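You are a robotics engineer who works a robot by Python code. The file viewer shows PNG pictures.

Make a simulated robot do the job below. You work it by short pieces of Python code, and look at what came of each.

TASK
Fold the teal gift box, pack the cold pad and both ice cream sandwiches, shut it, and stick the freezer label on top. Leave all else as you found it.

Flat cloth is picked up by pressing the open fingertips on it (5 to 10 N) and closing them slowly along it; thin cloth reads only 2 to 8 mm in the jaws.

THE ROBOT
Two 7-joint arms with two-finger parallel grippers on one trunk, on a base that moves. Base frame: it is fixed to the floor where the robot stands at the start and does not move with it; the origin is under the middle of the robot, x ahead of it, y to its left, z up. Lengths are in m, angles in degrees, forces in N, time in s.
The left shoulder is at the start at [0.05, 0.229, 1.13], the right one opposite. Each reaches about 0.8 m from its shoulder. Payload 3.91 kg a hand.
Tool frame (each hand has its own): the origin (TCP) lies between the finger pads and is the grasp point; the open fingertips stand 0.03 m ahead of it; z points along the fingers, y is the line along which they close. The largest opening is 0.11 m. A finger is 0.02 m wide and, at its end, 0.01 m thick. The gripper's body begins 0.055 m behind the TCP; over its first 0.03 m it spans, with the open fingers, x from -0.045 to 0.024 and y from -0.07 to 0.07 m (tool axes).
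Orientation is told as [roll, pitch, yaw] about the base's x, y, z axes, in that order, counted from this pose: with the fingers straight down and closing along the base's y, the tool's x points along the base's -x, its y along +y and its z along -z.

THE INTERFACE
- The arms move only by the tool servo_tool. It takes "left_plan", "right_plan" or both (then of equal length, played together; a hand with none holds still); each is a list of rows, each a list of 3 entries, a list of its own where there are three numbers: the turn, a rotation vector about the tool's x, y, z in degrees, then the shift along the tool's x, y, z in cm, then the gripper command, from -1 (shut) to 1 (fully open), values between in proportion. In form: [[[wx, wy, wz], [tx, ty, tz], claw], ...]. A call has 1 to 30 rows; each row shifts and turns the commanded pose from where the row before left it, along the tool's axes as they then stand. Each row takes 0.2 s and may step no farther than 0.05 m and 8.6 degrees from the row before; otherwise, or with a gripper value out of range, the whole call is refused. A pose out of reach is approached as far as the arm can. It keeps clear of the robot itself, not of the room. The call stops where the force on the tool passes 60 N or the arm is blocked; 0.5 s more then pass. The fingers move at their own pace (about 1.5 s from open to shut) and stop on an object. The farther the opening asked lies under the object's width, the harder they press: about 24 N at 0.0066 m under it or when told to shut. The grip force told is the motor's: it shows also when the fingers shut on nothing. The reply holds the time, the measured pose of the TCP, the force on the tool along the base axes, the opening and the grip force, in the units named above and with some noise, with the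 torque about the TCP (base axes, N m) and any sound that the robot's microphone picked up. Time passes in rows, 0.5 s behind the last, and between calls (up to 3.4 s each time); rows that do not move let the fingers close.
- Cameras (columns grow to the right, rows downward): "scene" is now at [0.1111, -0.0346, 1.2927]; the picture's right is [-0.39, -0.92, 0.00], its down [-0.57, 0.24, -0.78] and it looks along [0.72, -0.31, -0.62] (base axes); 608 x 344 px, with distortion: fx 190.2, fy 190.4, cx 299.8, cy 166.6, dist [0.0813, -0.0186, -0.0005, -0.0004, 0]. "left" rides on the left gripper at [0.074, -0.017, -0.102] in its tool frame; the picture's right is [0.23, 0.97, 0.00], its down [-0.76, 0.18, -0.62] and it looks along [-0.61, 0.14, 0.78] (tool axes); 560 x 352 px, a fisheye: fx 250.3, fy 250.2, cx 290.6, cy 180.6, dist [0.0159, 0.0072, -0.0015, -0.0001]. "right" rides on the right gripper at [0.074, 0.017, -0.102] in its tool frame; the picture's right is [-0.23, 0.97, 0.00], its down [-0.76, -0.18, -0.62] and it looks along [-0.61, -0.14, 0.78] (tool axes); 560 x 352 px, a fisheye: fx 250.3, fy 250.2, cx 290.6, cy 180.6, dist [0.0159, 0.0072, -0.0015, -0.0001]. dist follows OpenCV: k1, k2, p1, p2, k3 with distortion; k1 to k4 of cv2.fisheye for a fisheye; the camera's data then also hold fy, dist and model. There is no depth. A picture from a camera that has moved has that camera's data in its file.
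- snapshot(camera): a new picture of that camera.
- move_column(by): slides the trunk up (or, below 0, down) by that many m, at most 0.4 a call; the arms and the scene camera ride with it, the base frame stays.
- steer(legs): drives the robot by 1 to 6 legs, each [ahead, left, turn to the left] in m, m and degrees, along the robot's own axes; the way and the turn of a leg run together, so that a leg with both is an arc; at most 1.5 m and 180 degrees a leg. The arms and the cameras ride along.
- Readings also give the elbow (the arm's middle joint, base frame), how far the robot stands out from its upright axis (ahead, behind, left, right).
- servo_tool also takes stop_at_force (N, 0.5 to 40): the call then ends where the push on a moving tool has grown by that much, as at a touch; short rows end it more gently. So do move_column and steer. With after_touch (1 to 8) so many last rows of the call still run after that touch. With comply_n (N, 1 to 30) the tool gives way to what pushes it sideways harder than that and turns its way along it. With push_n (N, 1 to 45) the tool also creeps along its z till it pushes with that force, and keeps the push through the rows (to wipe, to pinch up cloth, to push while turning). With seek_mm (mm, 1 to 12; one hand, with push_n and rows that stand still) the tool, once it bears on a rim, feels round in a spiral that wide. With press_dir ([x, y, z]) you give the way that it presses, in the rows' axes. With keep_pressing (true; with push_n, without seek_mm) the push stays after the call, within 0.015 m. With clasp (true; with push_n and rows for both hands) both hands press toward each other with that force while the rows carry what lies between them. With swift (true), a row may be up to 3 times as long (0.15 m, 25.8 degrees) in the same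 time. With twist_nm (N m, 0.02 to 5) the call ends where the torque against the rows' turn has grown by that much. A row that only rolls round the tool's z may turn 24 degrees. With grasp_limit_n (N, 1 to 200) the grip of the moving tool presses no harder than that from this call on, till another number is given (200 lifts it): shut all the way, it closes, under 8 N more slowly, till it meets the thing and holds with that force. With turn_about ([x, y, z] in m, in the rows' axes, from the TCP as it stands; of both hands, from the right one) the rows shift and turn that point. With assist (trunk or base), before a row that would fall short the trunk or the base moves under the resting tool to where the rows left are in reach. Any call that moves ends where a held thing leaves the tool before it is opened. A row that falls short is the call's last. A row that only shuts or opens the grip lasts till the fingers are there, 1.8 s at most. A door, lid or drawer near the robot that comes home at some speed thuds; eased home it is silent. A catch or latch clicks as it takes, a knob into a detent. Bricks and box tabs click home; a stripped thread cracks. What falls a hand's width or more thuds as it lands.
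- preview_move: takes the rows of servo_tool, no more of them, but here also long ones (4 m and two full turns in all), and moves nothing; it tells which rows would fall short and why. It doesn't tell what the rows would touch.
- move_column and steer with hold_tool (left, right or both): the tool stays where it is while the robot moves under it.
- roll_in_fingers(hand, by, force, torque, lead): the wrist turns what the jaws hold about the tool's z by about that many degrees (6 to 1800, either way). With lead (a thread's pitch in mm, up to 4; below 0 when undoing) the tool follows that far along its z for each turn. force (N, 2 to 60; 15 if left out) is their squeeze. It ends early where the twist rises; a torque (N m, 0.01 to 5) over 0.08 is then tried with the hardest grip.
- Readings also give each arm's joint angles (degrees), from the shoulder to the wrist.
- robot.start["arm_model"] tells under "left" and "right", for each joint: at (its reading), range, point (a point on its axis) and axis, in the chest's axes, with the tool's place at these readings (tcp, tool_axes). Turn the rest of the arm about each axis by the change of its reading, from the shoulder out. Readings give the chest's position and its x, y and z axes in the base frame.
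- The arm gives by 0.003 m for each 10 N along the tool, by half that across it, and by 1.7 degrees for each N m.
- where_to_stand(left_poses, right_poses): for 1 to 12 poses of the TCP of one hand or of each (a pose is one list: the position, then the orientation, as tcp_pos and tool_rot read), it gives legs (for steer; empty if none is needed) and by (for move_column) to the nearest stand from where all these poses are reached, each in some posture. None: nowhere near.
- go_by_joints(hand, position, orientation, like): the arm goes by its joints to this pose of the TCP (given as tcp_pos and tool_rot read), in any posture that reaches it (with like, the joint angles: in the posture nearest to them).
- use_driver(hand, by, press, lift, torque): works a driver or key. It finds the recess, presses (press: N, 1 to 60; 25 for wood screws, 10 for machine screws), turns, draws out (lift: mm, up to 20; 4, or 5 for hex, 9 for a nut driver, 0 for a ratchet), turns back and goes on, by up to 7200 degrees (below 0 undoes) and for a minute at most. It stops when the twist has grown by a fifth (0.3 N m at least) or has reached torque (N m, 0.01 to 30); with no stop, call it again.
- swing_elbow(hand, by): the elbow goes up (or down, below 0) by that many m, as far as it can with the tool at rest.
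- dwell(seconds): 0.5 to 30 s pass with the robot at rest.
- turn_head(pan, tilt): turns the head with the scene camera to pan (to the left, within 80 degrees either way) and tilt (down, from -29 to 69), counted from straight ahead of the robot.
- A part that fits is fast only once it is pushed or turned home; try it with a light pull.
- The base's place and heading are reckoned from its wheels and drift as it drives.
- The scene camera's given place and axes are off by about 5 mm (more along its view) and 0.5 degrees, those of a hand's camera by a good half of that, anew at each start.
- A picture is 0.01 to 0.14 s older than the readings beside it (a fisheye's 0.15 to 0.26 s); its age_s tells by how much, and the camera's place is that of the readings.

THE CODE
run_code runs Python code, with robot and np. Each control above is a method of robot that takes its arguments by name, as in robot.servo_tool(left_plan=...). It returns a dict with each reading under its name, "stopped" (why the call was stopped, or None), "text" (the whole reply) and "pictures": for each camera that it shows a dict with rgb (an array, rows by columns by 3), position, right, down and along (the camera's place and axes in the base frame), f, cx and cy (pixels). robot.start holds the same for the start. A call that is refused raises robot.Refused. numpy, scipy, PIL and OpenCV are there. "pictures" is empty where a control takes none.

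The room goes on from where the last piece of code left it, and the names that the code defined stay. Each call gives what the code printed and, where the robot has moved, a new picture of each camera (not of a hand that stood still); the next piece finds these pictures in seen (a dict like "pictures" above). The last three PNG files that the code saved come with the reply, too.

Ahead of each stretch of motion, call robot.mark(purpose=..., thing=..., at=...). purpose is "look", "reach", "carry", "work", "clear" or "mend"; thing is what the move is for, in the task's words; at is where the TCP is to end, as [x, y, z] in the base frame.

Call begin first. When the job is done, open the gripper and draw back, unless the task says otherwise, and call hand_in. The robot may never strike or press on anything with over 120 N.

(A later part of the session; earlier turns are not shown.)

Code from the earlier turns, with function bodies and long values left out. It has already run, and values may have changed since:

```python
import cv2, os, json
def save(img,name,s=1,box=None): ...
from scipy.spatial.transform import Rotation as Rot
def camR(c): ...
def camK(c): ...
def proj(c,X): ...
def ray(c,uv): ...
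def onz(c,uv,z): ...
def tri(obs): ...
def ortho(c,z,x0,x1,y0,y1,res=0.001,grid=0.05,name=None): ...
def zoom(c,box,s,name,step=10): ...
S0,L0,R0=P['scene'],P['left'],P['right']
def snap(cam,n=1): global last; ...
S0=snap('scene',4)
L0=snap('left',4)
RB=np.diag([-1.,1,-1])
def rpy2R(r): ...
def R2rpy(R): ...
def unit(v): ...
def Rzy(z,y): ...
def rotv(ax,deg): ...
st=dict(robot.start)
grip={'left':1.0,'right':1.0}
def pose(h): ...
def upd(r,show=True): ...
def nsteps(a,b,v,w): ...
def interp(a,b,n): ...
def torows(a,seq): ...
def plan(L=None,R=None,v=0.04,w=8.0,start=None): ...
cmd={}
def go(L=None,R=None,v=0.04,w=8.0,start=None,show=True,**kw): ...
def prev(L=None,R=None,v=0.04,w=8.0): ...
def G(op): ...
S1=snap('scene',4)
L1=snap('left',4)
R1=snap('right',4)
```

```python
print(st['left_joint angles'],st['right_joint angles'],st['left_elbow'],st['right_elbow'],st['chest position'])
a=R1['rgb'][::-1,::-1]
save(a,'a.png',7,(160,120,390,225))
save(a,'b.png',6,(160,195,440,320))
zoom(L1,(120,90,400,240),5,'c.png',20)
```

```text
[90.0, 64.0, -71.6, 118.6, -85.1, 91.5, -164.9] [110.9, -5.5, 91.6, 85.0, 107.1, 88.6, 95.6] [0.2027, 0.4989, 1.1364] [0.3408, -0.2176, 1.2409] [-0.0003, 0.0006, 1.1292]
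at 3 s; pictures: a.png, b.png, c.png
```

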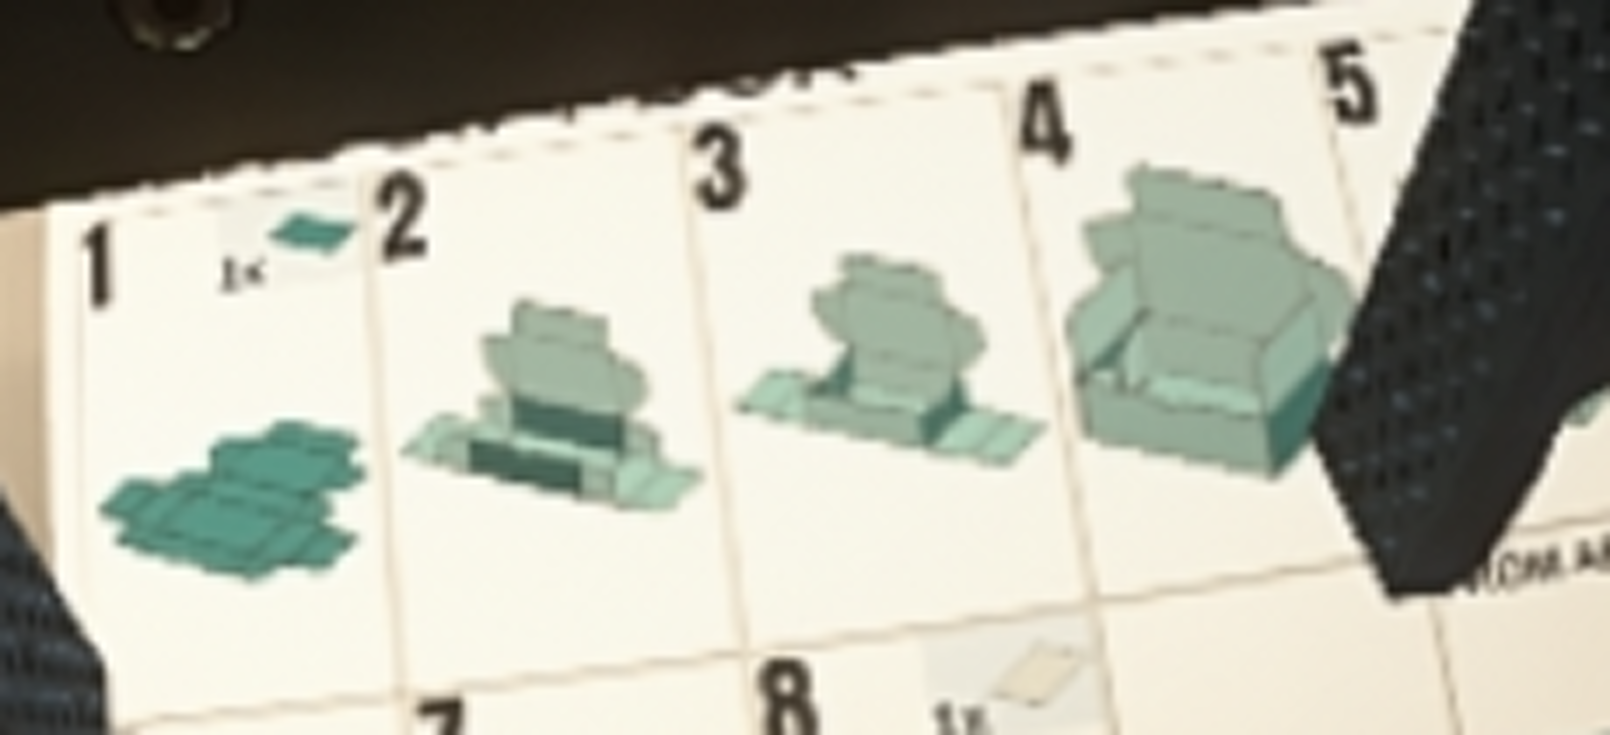

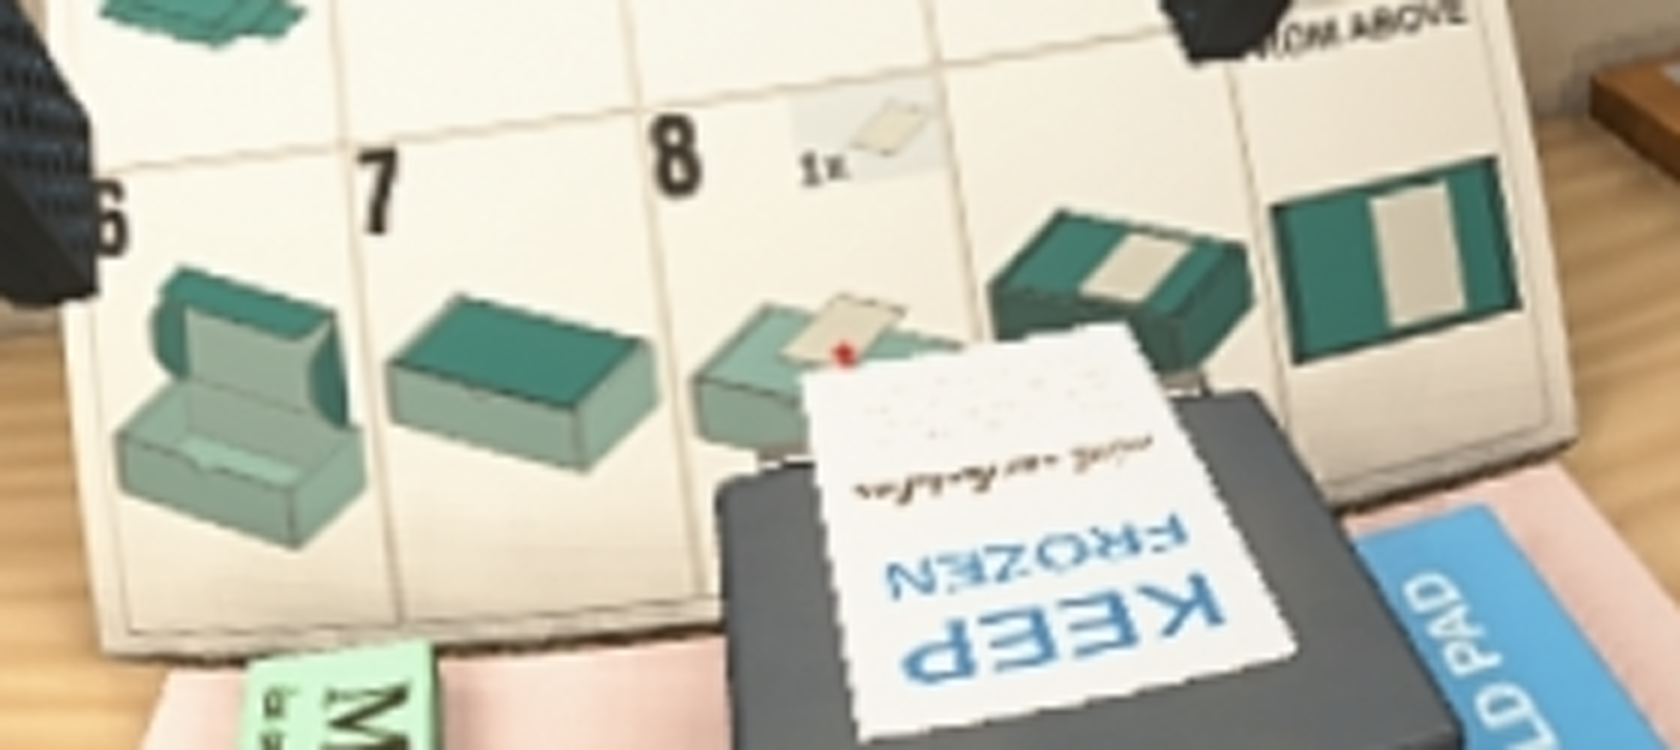

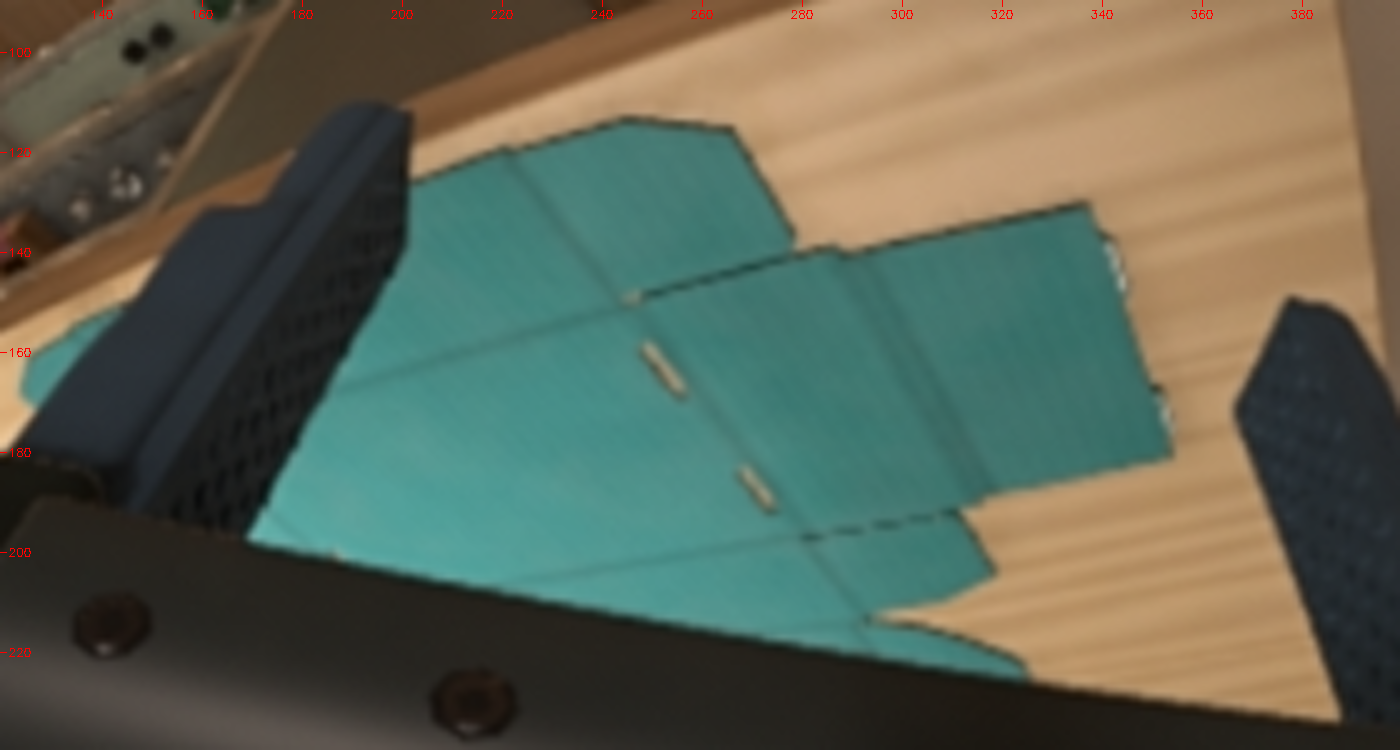

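```python
ortho(L1,0.848,0.44,0.80,-0.15,0.30,0.0004,name='a.png')
ortho(R1,0.848,0.60,0.98,-0.30,0.20,0.0004,name='b.png')
ortho(L0,0.848,0.44,0.68,-0.30,0.28,0.0004,name='c.png')
```

```text
at 3 s; pictures: a.png, b.png, c.png
```

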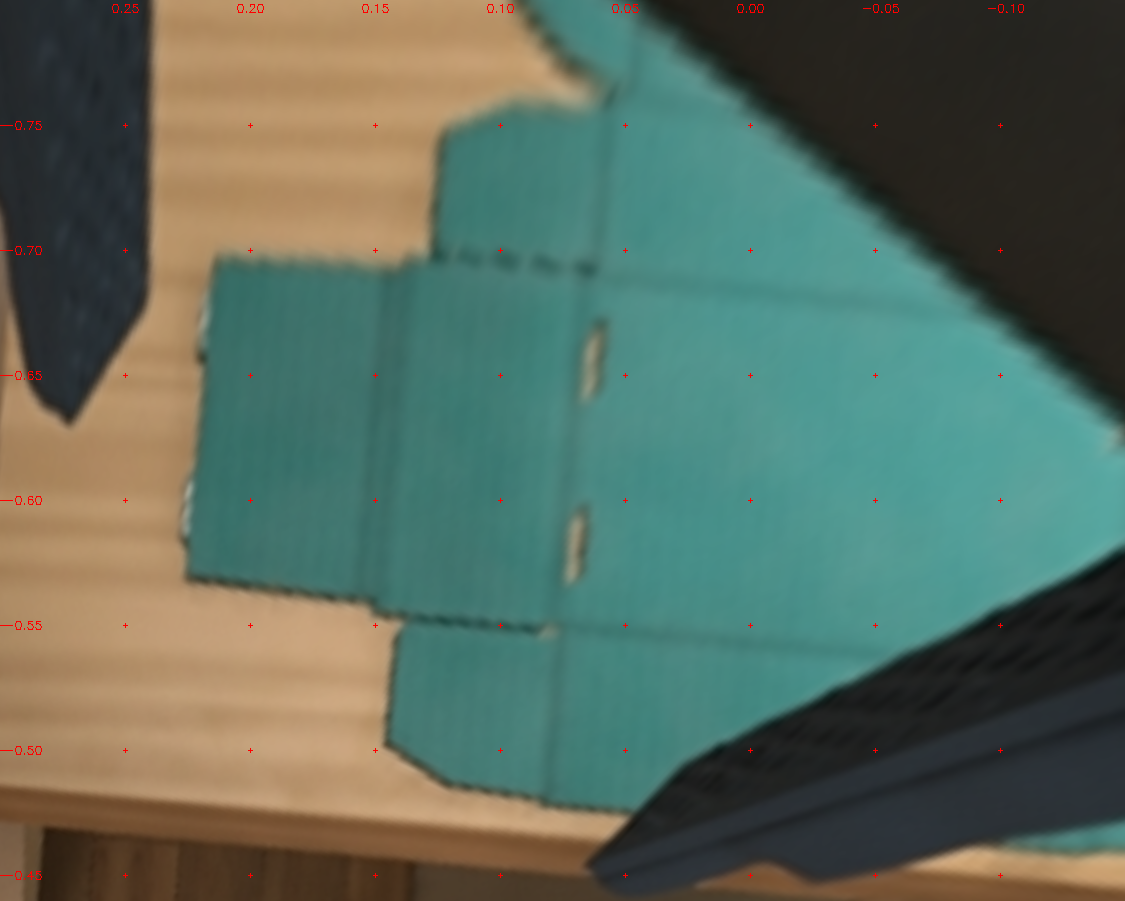

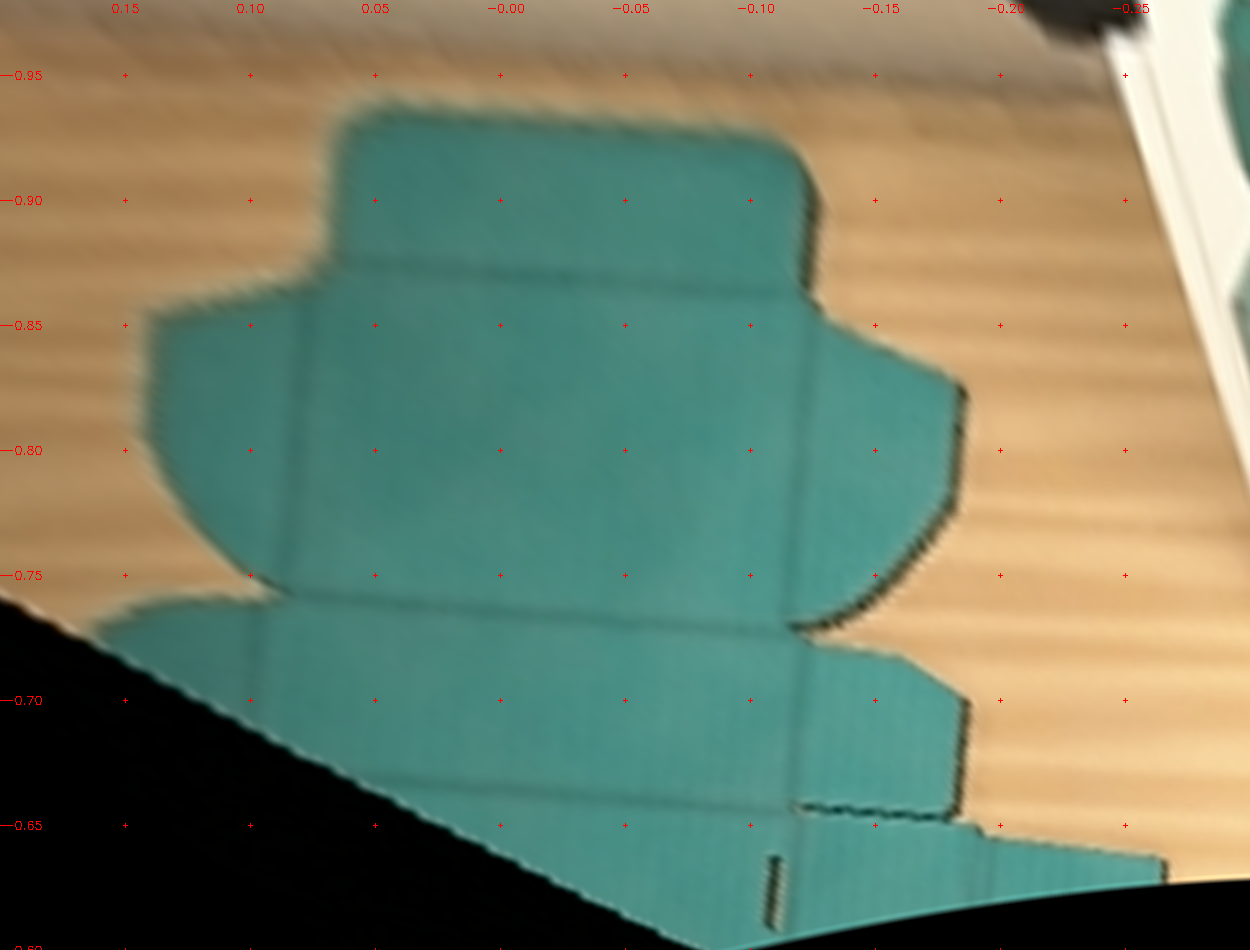

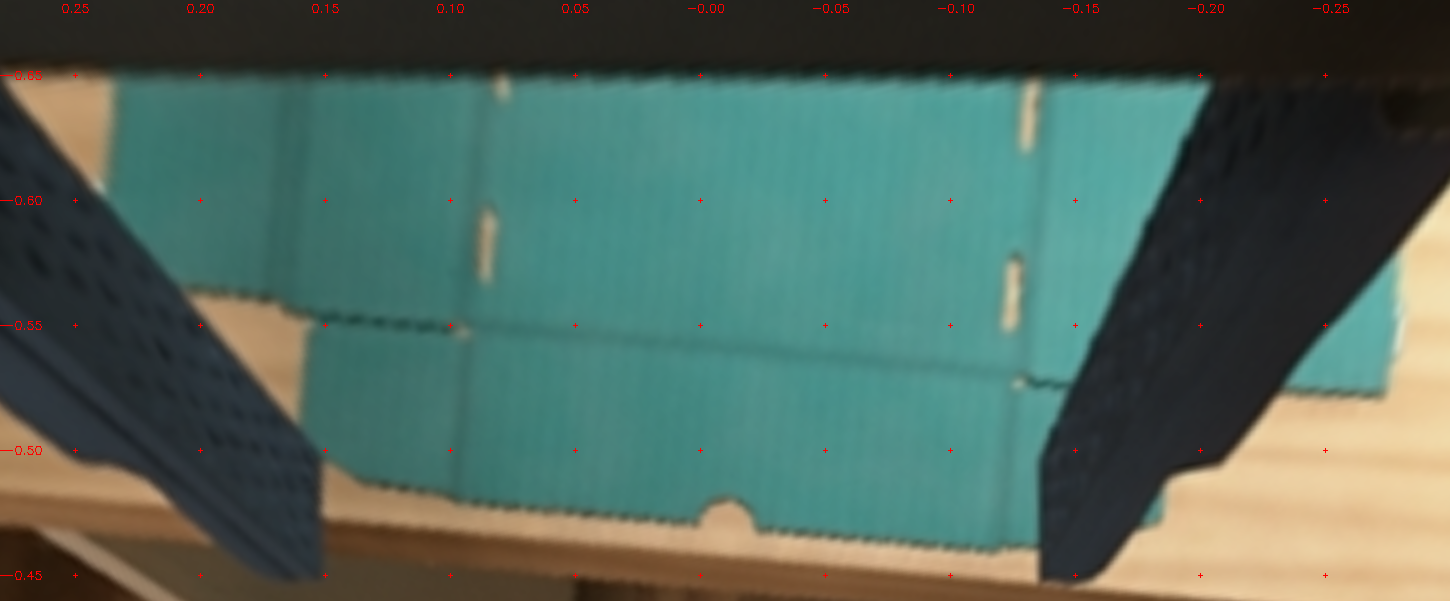

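```python
def o2uv(c,z,x1,y1,res,col,row): return proj(c,[x1-row*res,y1-col*res,z])[0]
l1=lambda c,r:(L1,o2uv(L1,.848,.80,.30,.0004,c,r))
l0=lambda c,r:(L0,o2uv(L0,.848,.68,.28,.0004,c,r))
r1=lambda c,r:(R1,o2uv(R1,.848,.98,.20,.0004,c,r))
s1=lambda c,r:(S1,o2uv(S1,.85,1.0,.40,.0007,c,r))
for n,o in dict(slotLn=[l1(576,545),l0(487,246),s1(451,612)],holeL=[l1(547,630),l0(462,332)],slotLf=[l1(593,362),s1(458,511)],
   lidL=[l1(612,97),r1(285,595),s1(472,369)],slotRf=[r1(775,893),s1(752,531)],slotRn=[l0(1012,295),s1(744,633)],
   innerLn=[l1(187,579),s1(236,633)],innerLf=[l1(216,256),s1(250,457)],earLn=[l1(386,743),s1(346,720)],
   innerRf=[r1(1164,860),s1(968,508)],flapR=[r1(963,385),s1(850,246)],earRb=[r1(966,700),s1(853,412)],flapL=[r1(147,315),s1(404,214)]).items():
    print(n,*tri(o))
```

```text
slotLn [0.568  0.0812 0.86  ] [array([-0.1, -1.4]), array([ 0.6, -1.2]), array([ 0.1, -1.7])]
holeL [0.5381 0.0906 0.8601] [array([-0.1, -0.2]), array([-0. ,  0.1])]
slotLf [0.6331 0.0769 0.8622] [array([-0.5, -1.9]), array([-0.3, -1.1])]
lidL [0.7332 0.0683 0.8594] [array([-0.8, -2.5]), array([0.1, 1.1]), array([-0.3, -0.7])]
slotRf [ 0.6152 -0.1244  0.86  ] [array([0.1, 0.5]), array([0.1, 0.2])]
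slotRn [ 0.5596 -0.1227  0.849 ] [array([ 1. , -0.5]), array([ 0.4, -0.5])]
innerLn [0.5519 0.2294 0.8608] [array([-0.6, -3. ]), array([-0.1, -1.7])]
innerLf [0.6691 0.2189 0.864 ] [array([-0.7, -2.4]), array([-0.5, -1.4])]
earLn [0.4916 0.1537 0.86  ] [array([-0.4, -2.4]), array([ 0.1, -1.4])]
innerRf [ 0.6302 -0.2723  0.859 ] [array([0.4, 1.4]), array([0.3, 0.5])]
flapR [ 0.8162 -0.1926  0.8561] [array([0.1, 0.4]), array([0.1, 0.2])]
earRb [ 0.6946 -0.1937  0.8583] [array([0.5, 1.9]), array([0.4, 0.8])]
flapL [0.8344 0.1139 0.8603] [array([-0. , -0.2]), array([-0.1, -0.2])]
at 3 s; pictures: none, as the robot has not moved
```

```python
class Fr:
    def __init__(s,x,y,z,yaw): s.o=np.array([x,y,z],float); s.yaw=yaw; s.R=rotv([0,0,1],yaw)
    def p(s,*a): return s.o+s.R@np.array(a if len(a)==3 else a[0],float)
    def inv(s,X): return (np.asarray(X,float)-s.o)@s.R
def orthoF(c,F,z,x0,x1,y0,y1,res=0.0005,grid=0.02,name=None):
    c2=dict(c); c2['position']=F.inv(c['position'])
    for k in('right','down','along'): c2[k]=c[k]@F.R
    return ortho(c2,z,x0,x1,y0,y1,res,grid,name)
B=Fr(0.5905,-0.0215,0.860,-4.4)
orthoF(L1,B,0,-0.16,0.20,-0.12,0.30,0.00035,name='a.png')
orthoF(R1,B,0,0,0.36,-0.27,0.2,0.00035,name='b.png')
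orthoF(L0,B,0,-0.17,0.06,-0.36,0.36,0.0005,name='c.png')
```

```text
at 3 s; pictures: a.png, b.png, c.png
```

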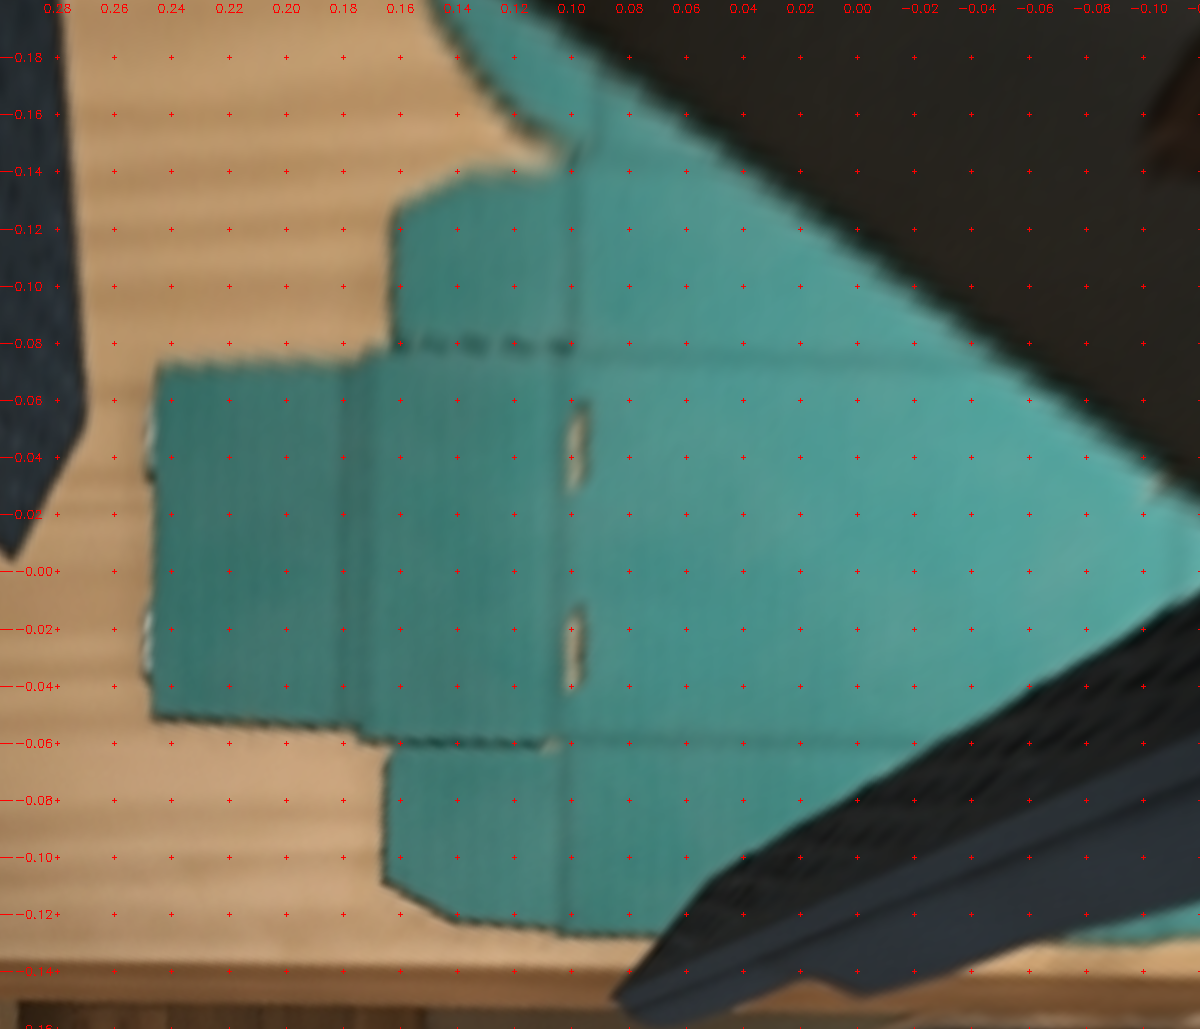

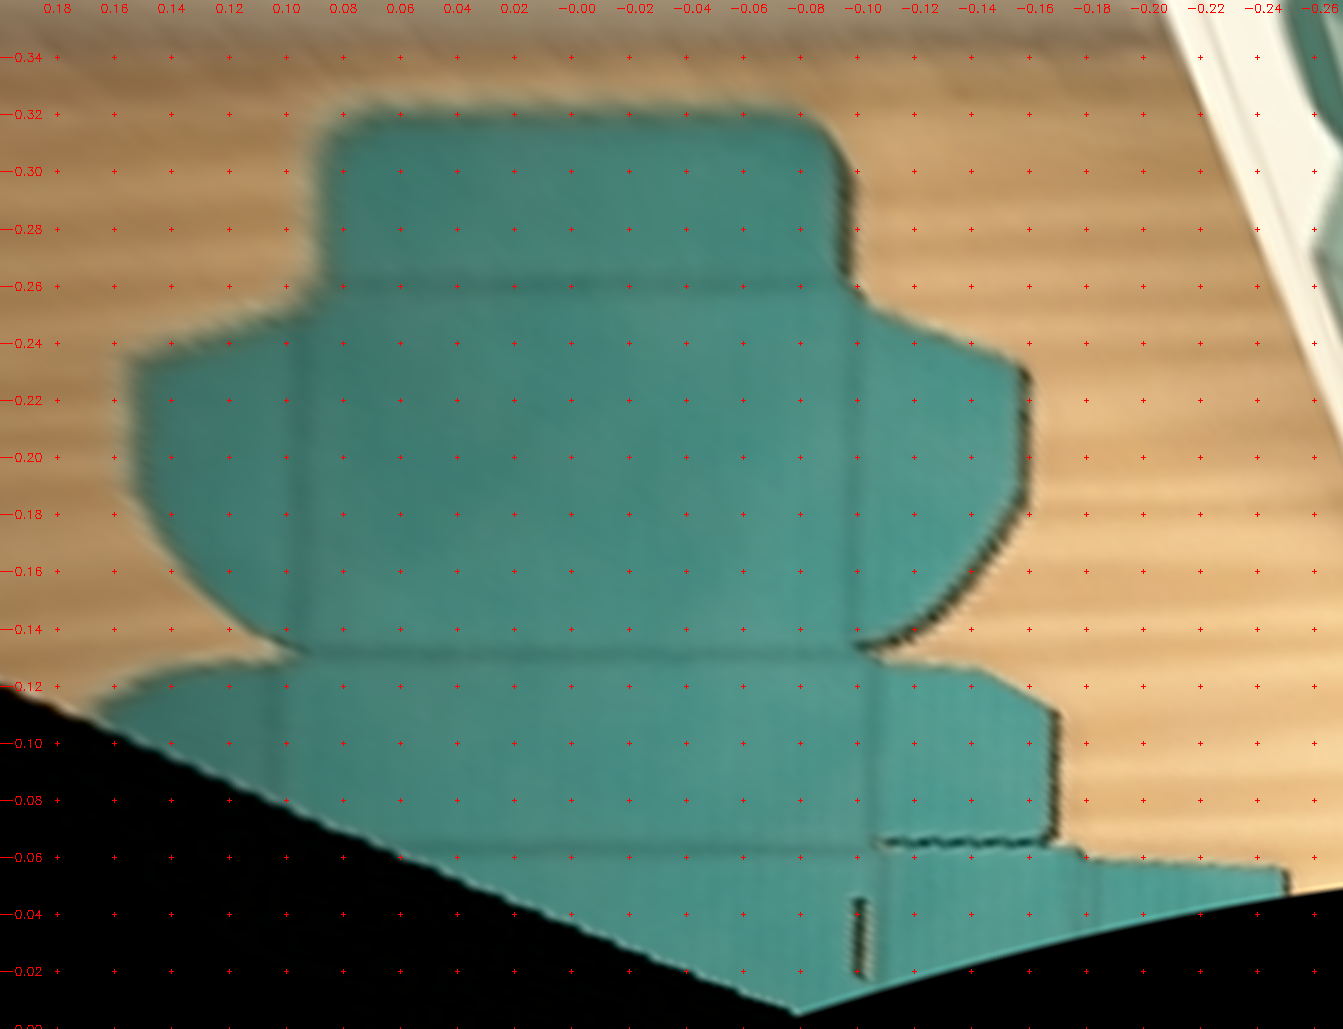

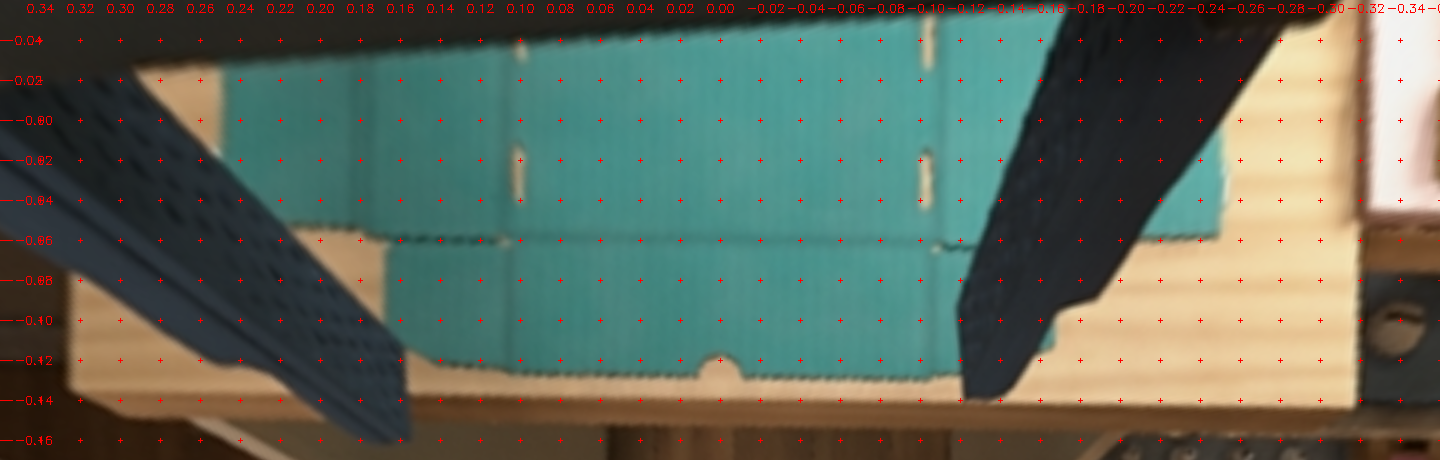

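```python
robot.mark(purpose='reach',thing='teal gift box',at=[0.595,0.22,1.04])
r=upd(robot.steer(legs=[[0.16,0.015,-4.5]]))
print(st['robot x, y, heading'],st['stands out'])
r=upd(robot.turn_head(pan=0,tilt=52),False)
S2=snap('scene',4);L2=snap('left',4);R2=snap('right',4)
orthoF(S2,B,0,-0.18,0.36,-0.36,0.36,0.0005,name='a.png')
orthoF(L2,B,0,-0.16,0.20,-0.12,0.30,0.00035,name='b.png')
```

```text
t 4.3 stopped: None
  left [0.5953, 0.2137, 1.0397] [0.1, -15.0, -44.8] F [0.5, -0.3, 0.1] T [0.0, 0.01, 0.03] op 0.1099 0.0
  right [0.6467, -0.5329, 1.1095] [0.0, -38.0, 0.6] F [0.5, 0.1, -0.2] T [-0.03, 0.0, -0.01] op 0.1099 0.1
[0.1591, 0.0066, -4.6] [0.56, 0.295, 0.566, 0.574]
at 6 s; pictures: scene, right, left, a.png, b.png
```

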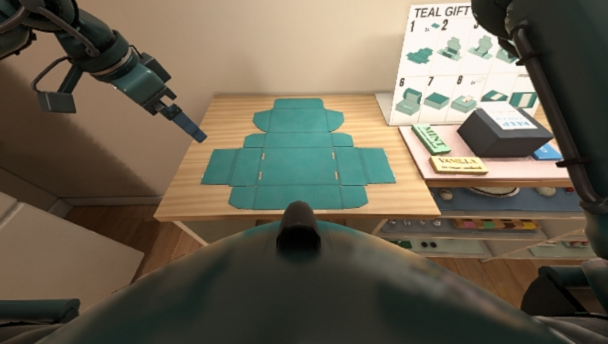

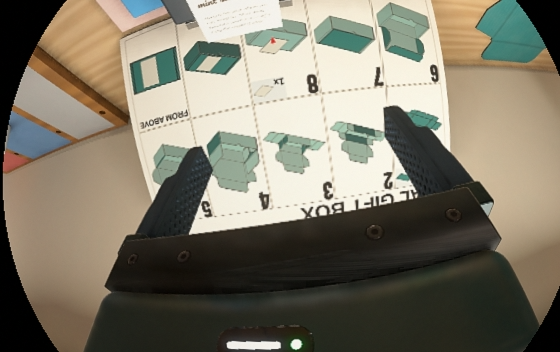

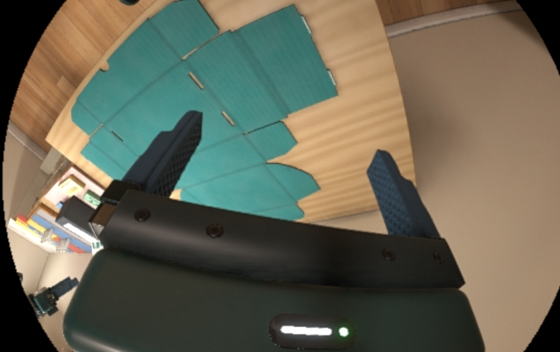

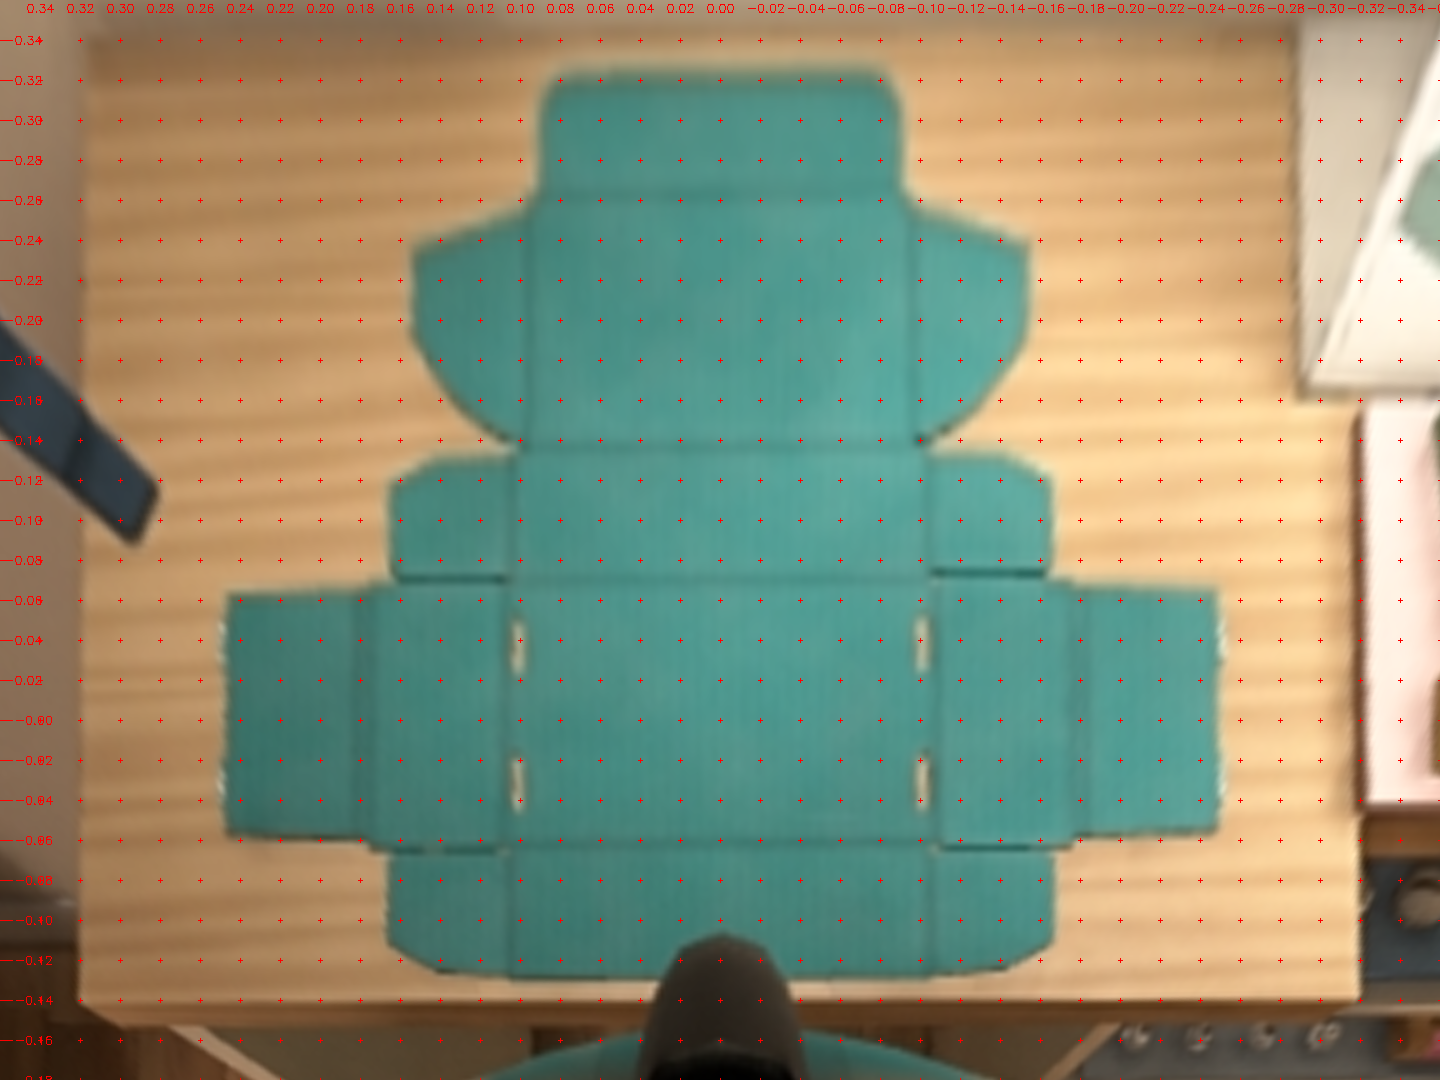

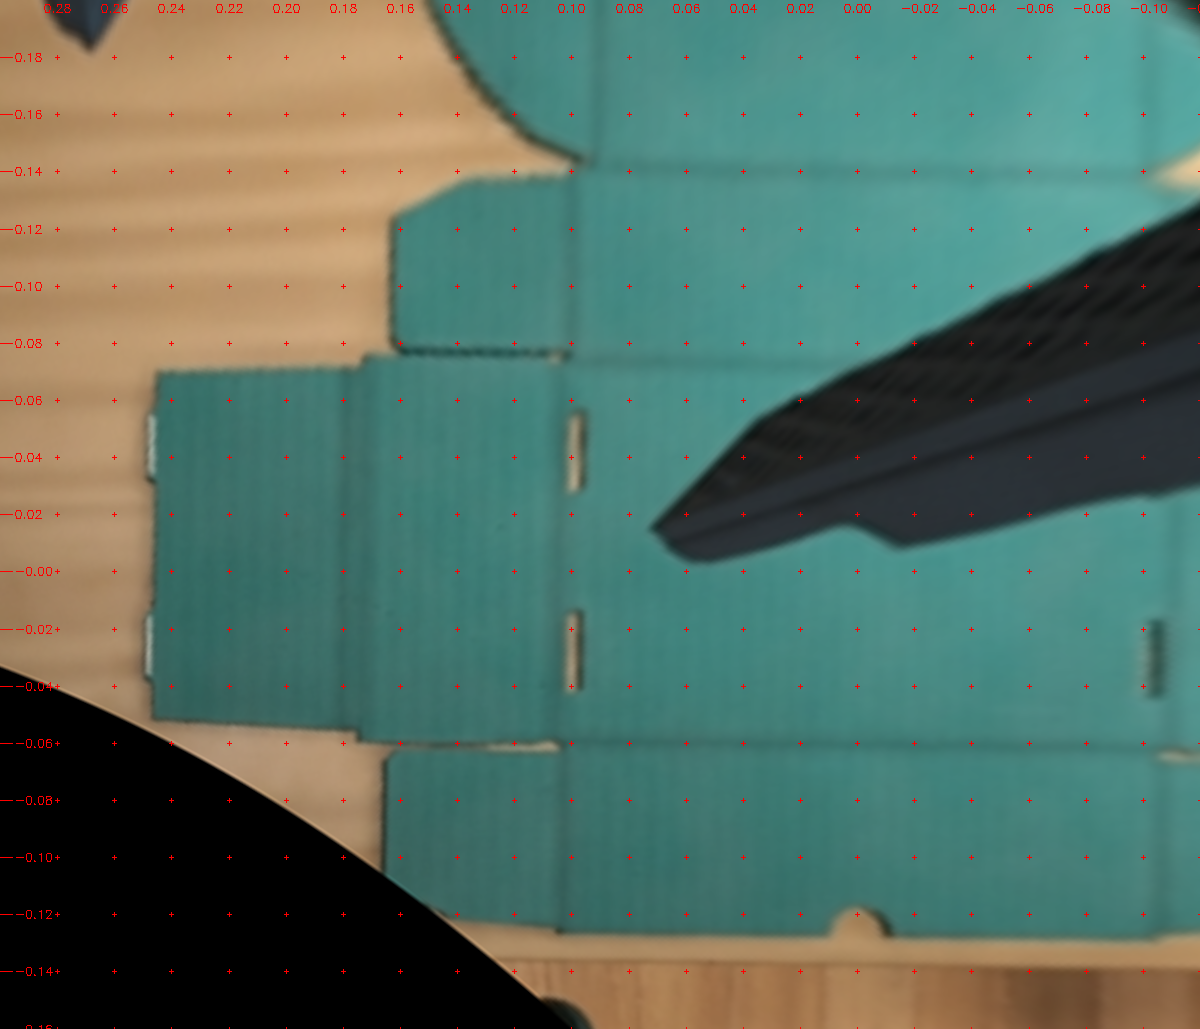

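```python
B=Fr(*B.p(0.0042,0,0),-4.5)
def tooltex(c,h,yplane,name):
    p,R=pose(h); res=0.0001
    zs=np.arange(-0.07,0.045,res); xs=np.arange(-0.03,0.03,res)
    X,Z=np.meshgrid(xs,zs); T=np.stack([X.ravel(),np.full(X.size,yplane),Z.ravel()],1)
    uv=proj(c,p+T@R.T).astype(np.float32)
    im=cv2.remap(c['rgb'],uv[:,0].reshape(X.shape),uv[:,1].reshape(X.shape),cv2.INTER_CUBIC)
    im=np.ascontiguousarray((255*(im/255.)**0.5).astype(np.uint8))
    for z in np.arange(-0.06,0.041,0.01):
        for x in np.arange(-0.02,0.021,0.01):
            cv2.drawMarker(im,(int((x+0.03)/res),int((z+0.07)/res)),(255,0,0),cv2.MARKER_CROSS,7,1)
        cv2.putText(im,'%.2f'%z,(2,int((z+0.07)/res)),0,0.5,(255,0,0),1)
    return im
ims=[tooltex(L2,'left',0.055,0),tooltex(L2,'left',-0.055,0),tooltex(R2,'right',0.055,0),tooltex(R2,'right',-0.055,0)]
save(np.hstack(ims),'a.png',0.7)
zoom(S2,(0,0,230,160),6,'b.png',10)
save(R2['rgb'][::-1,::-1],'c.png',3)
```

```text
at 6 s; pictures: a.png, b.png, c.png
```

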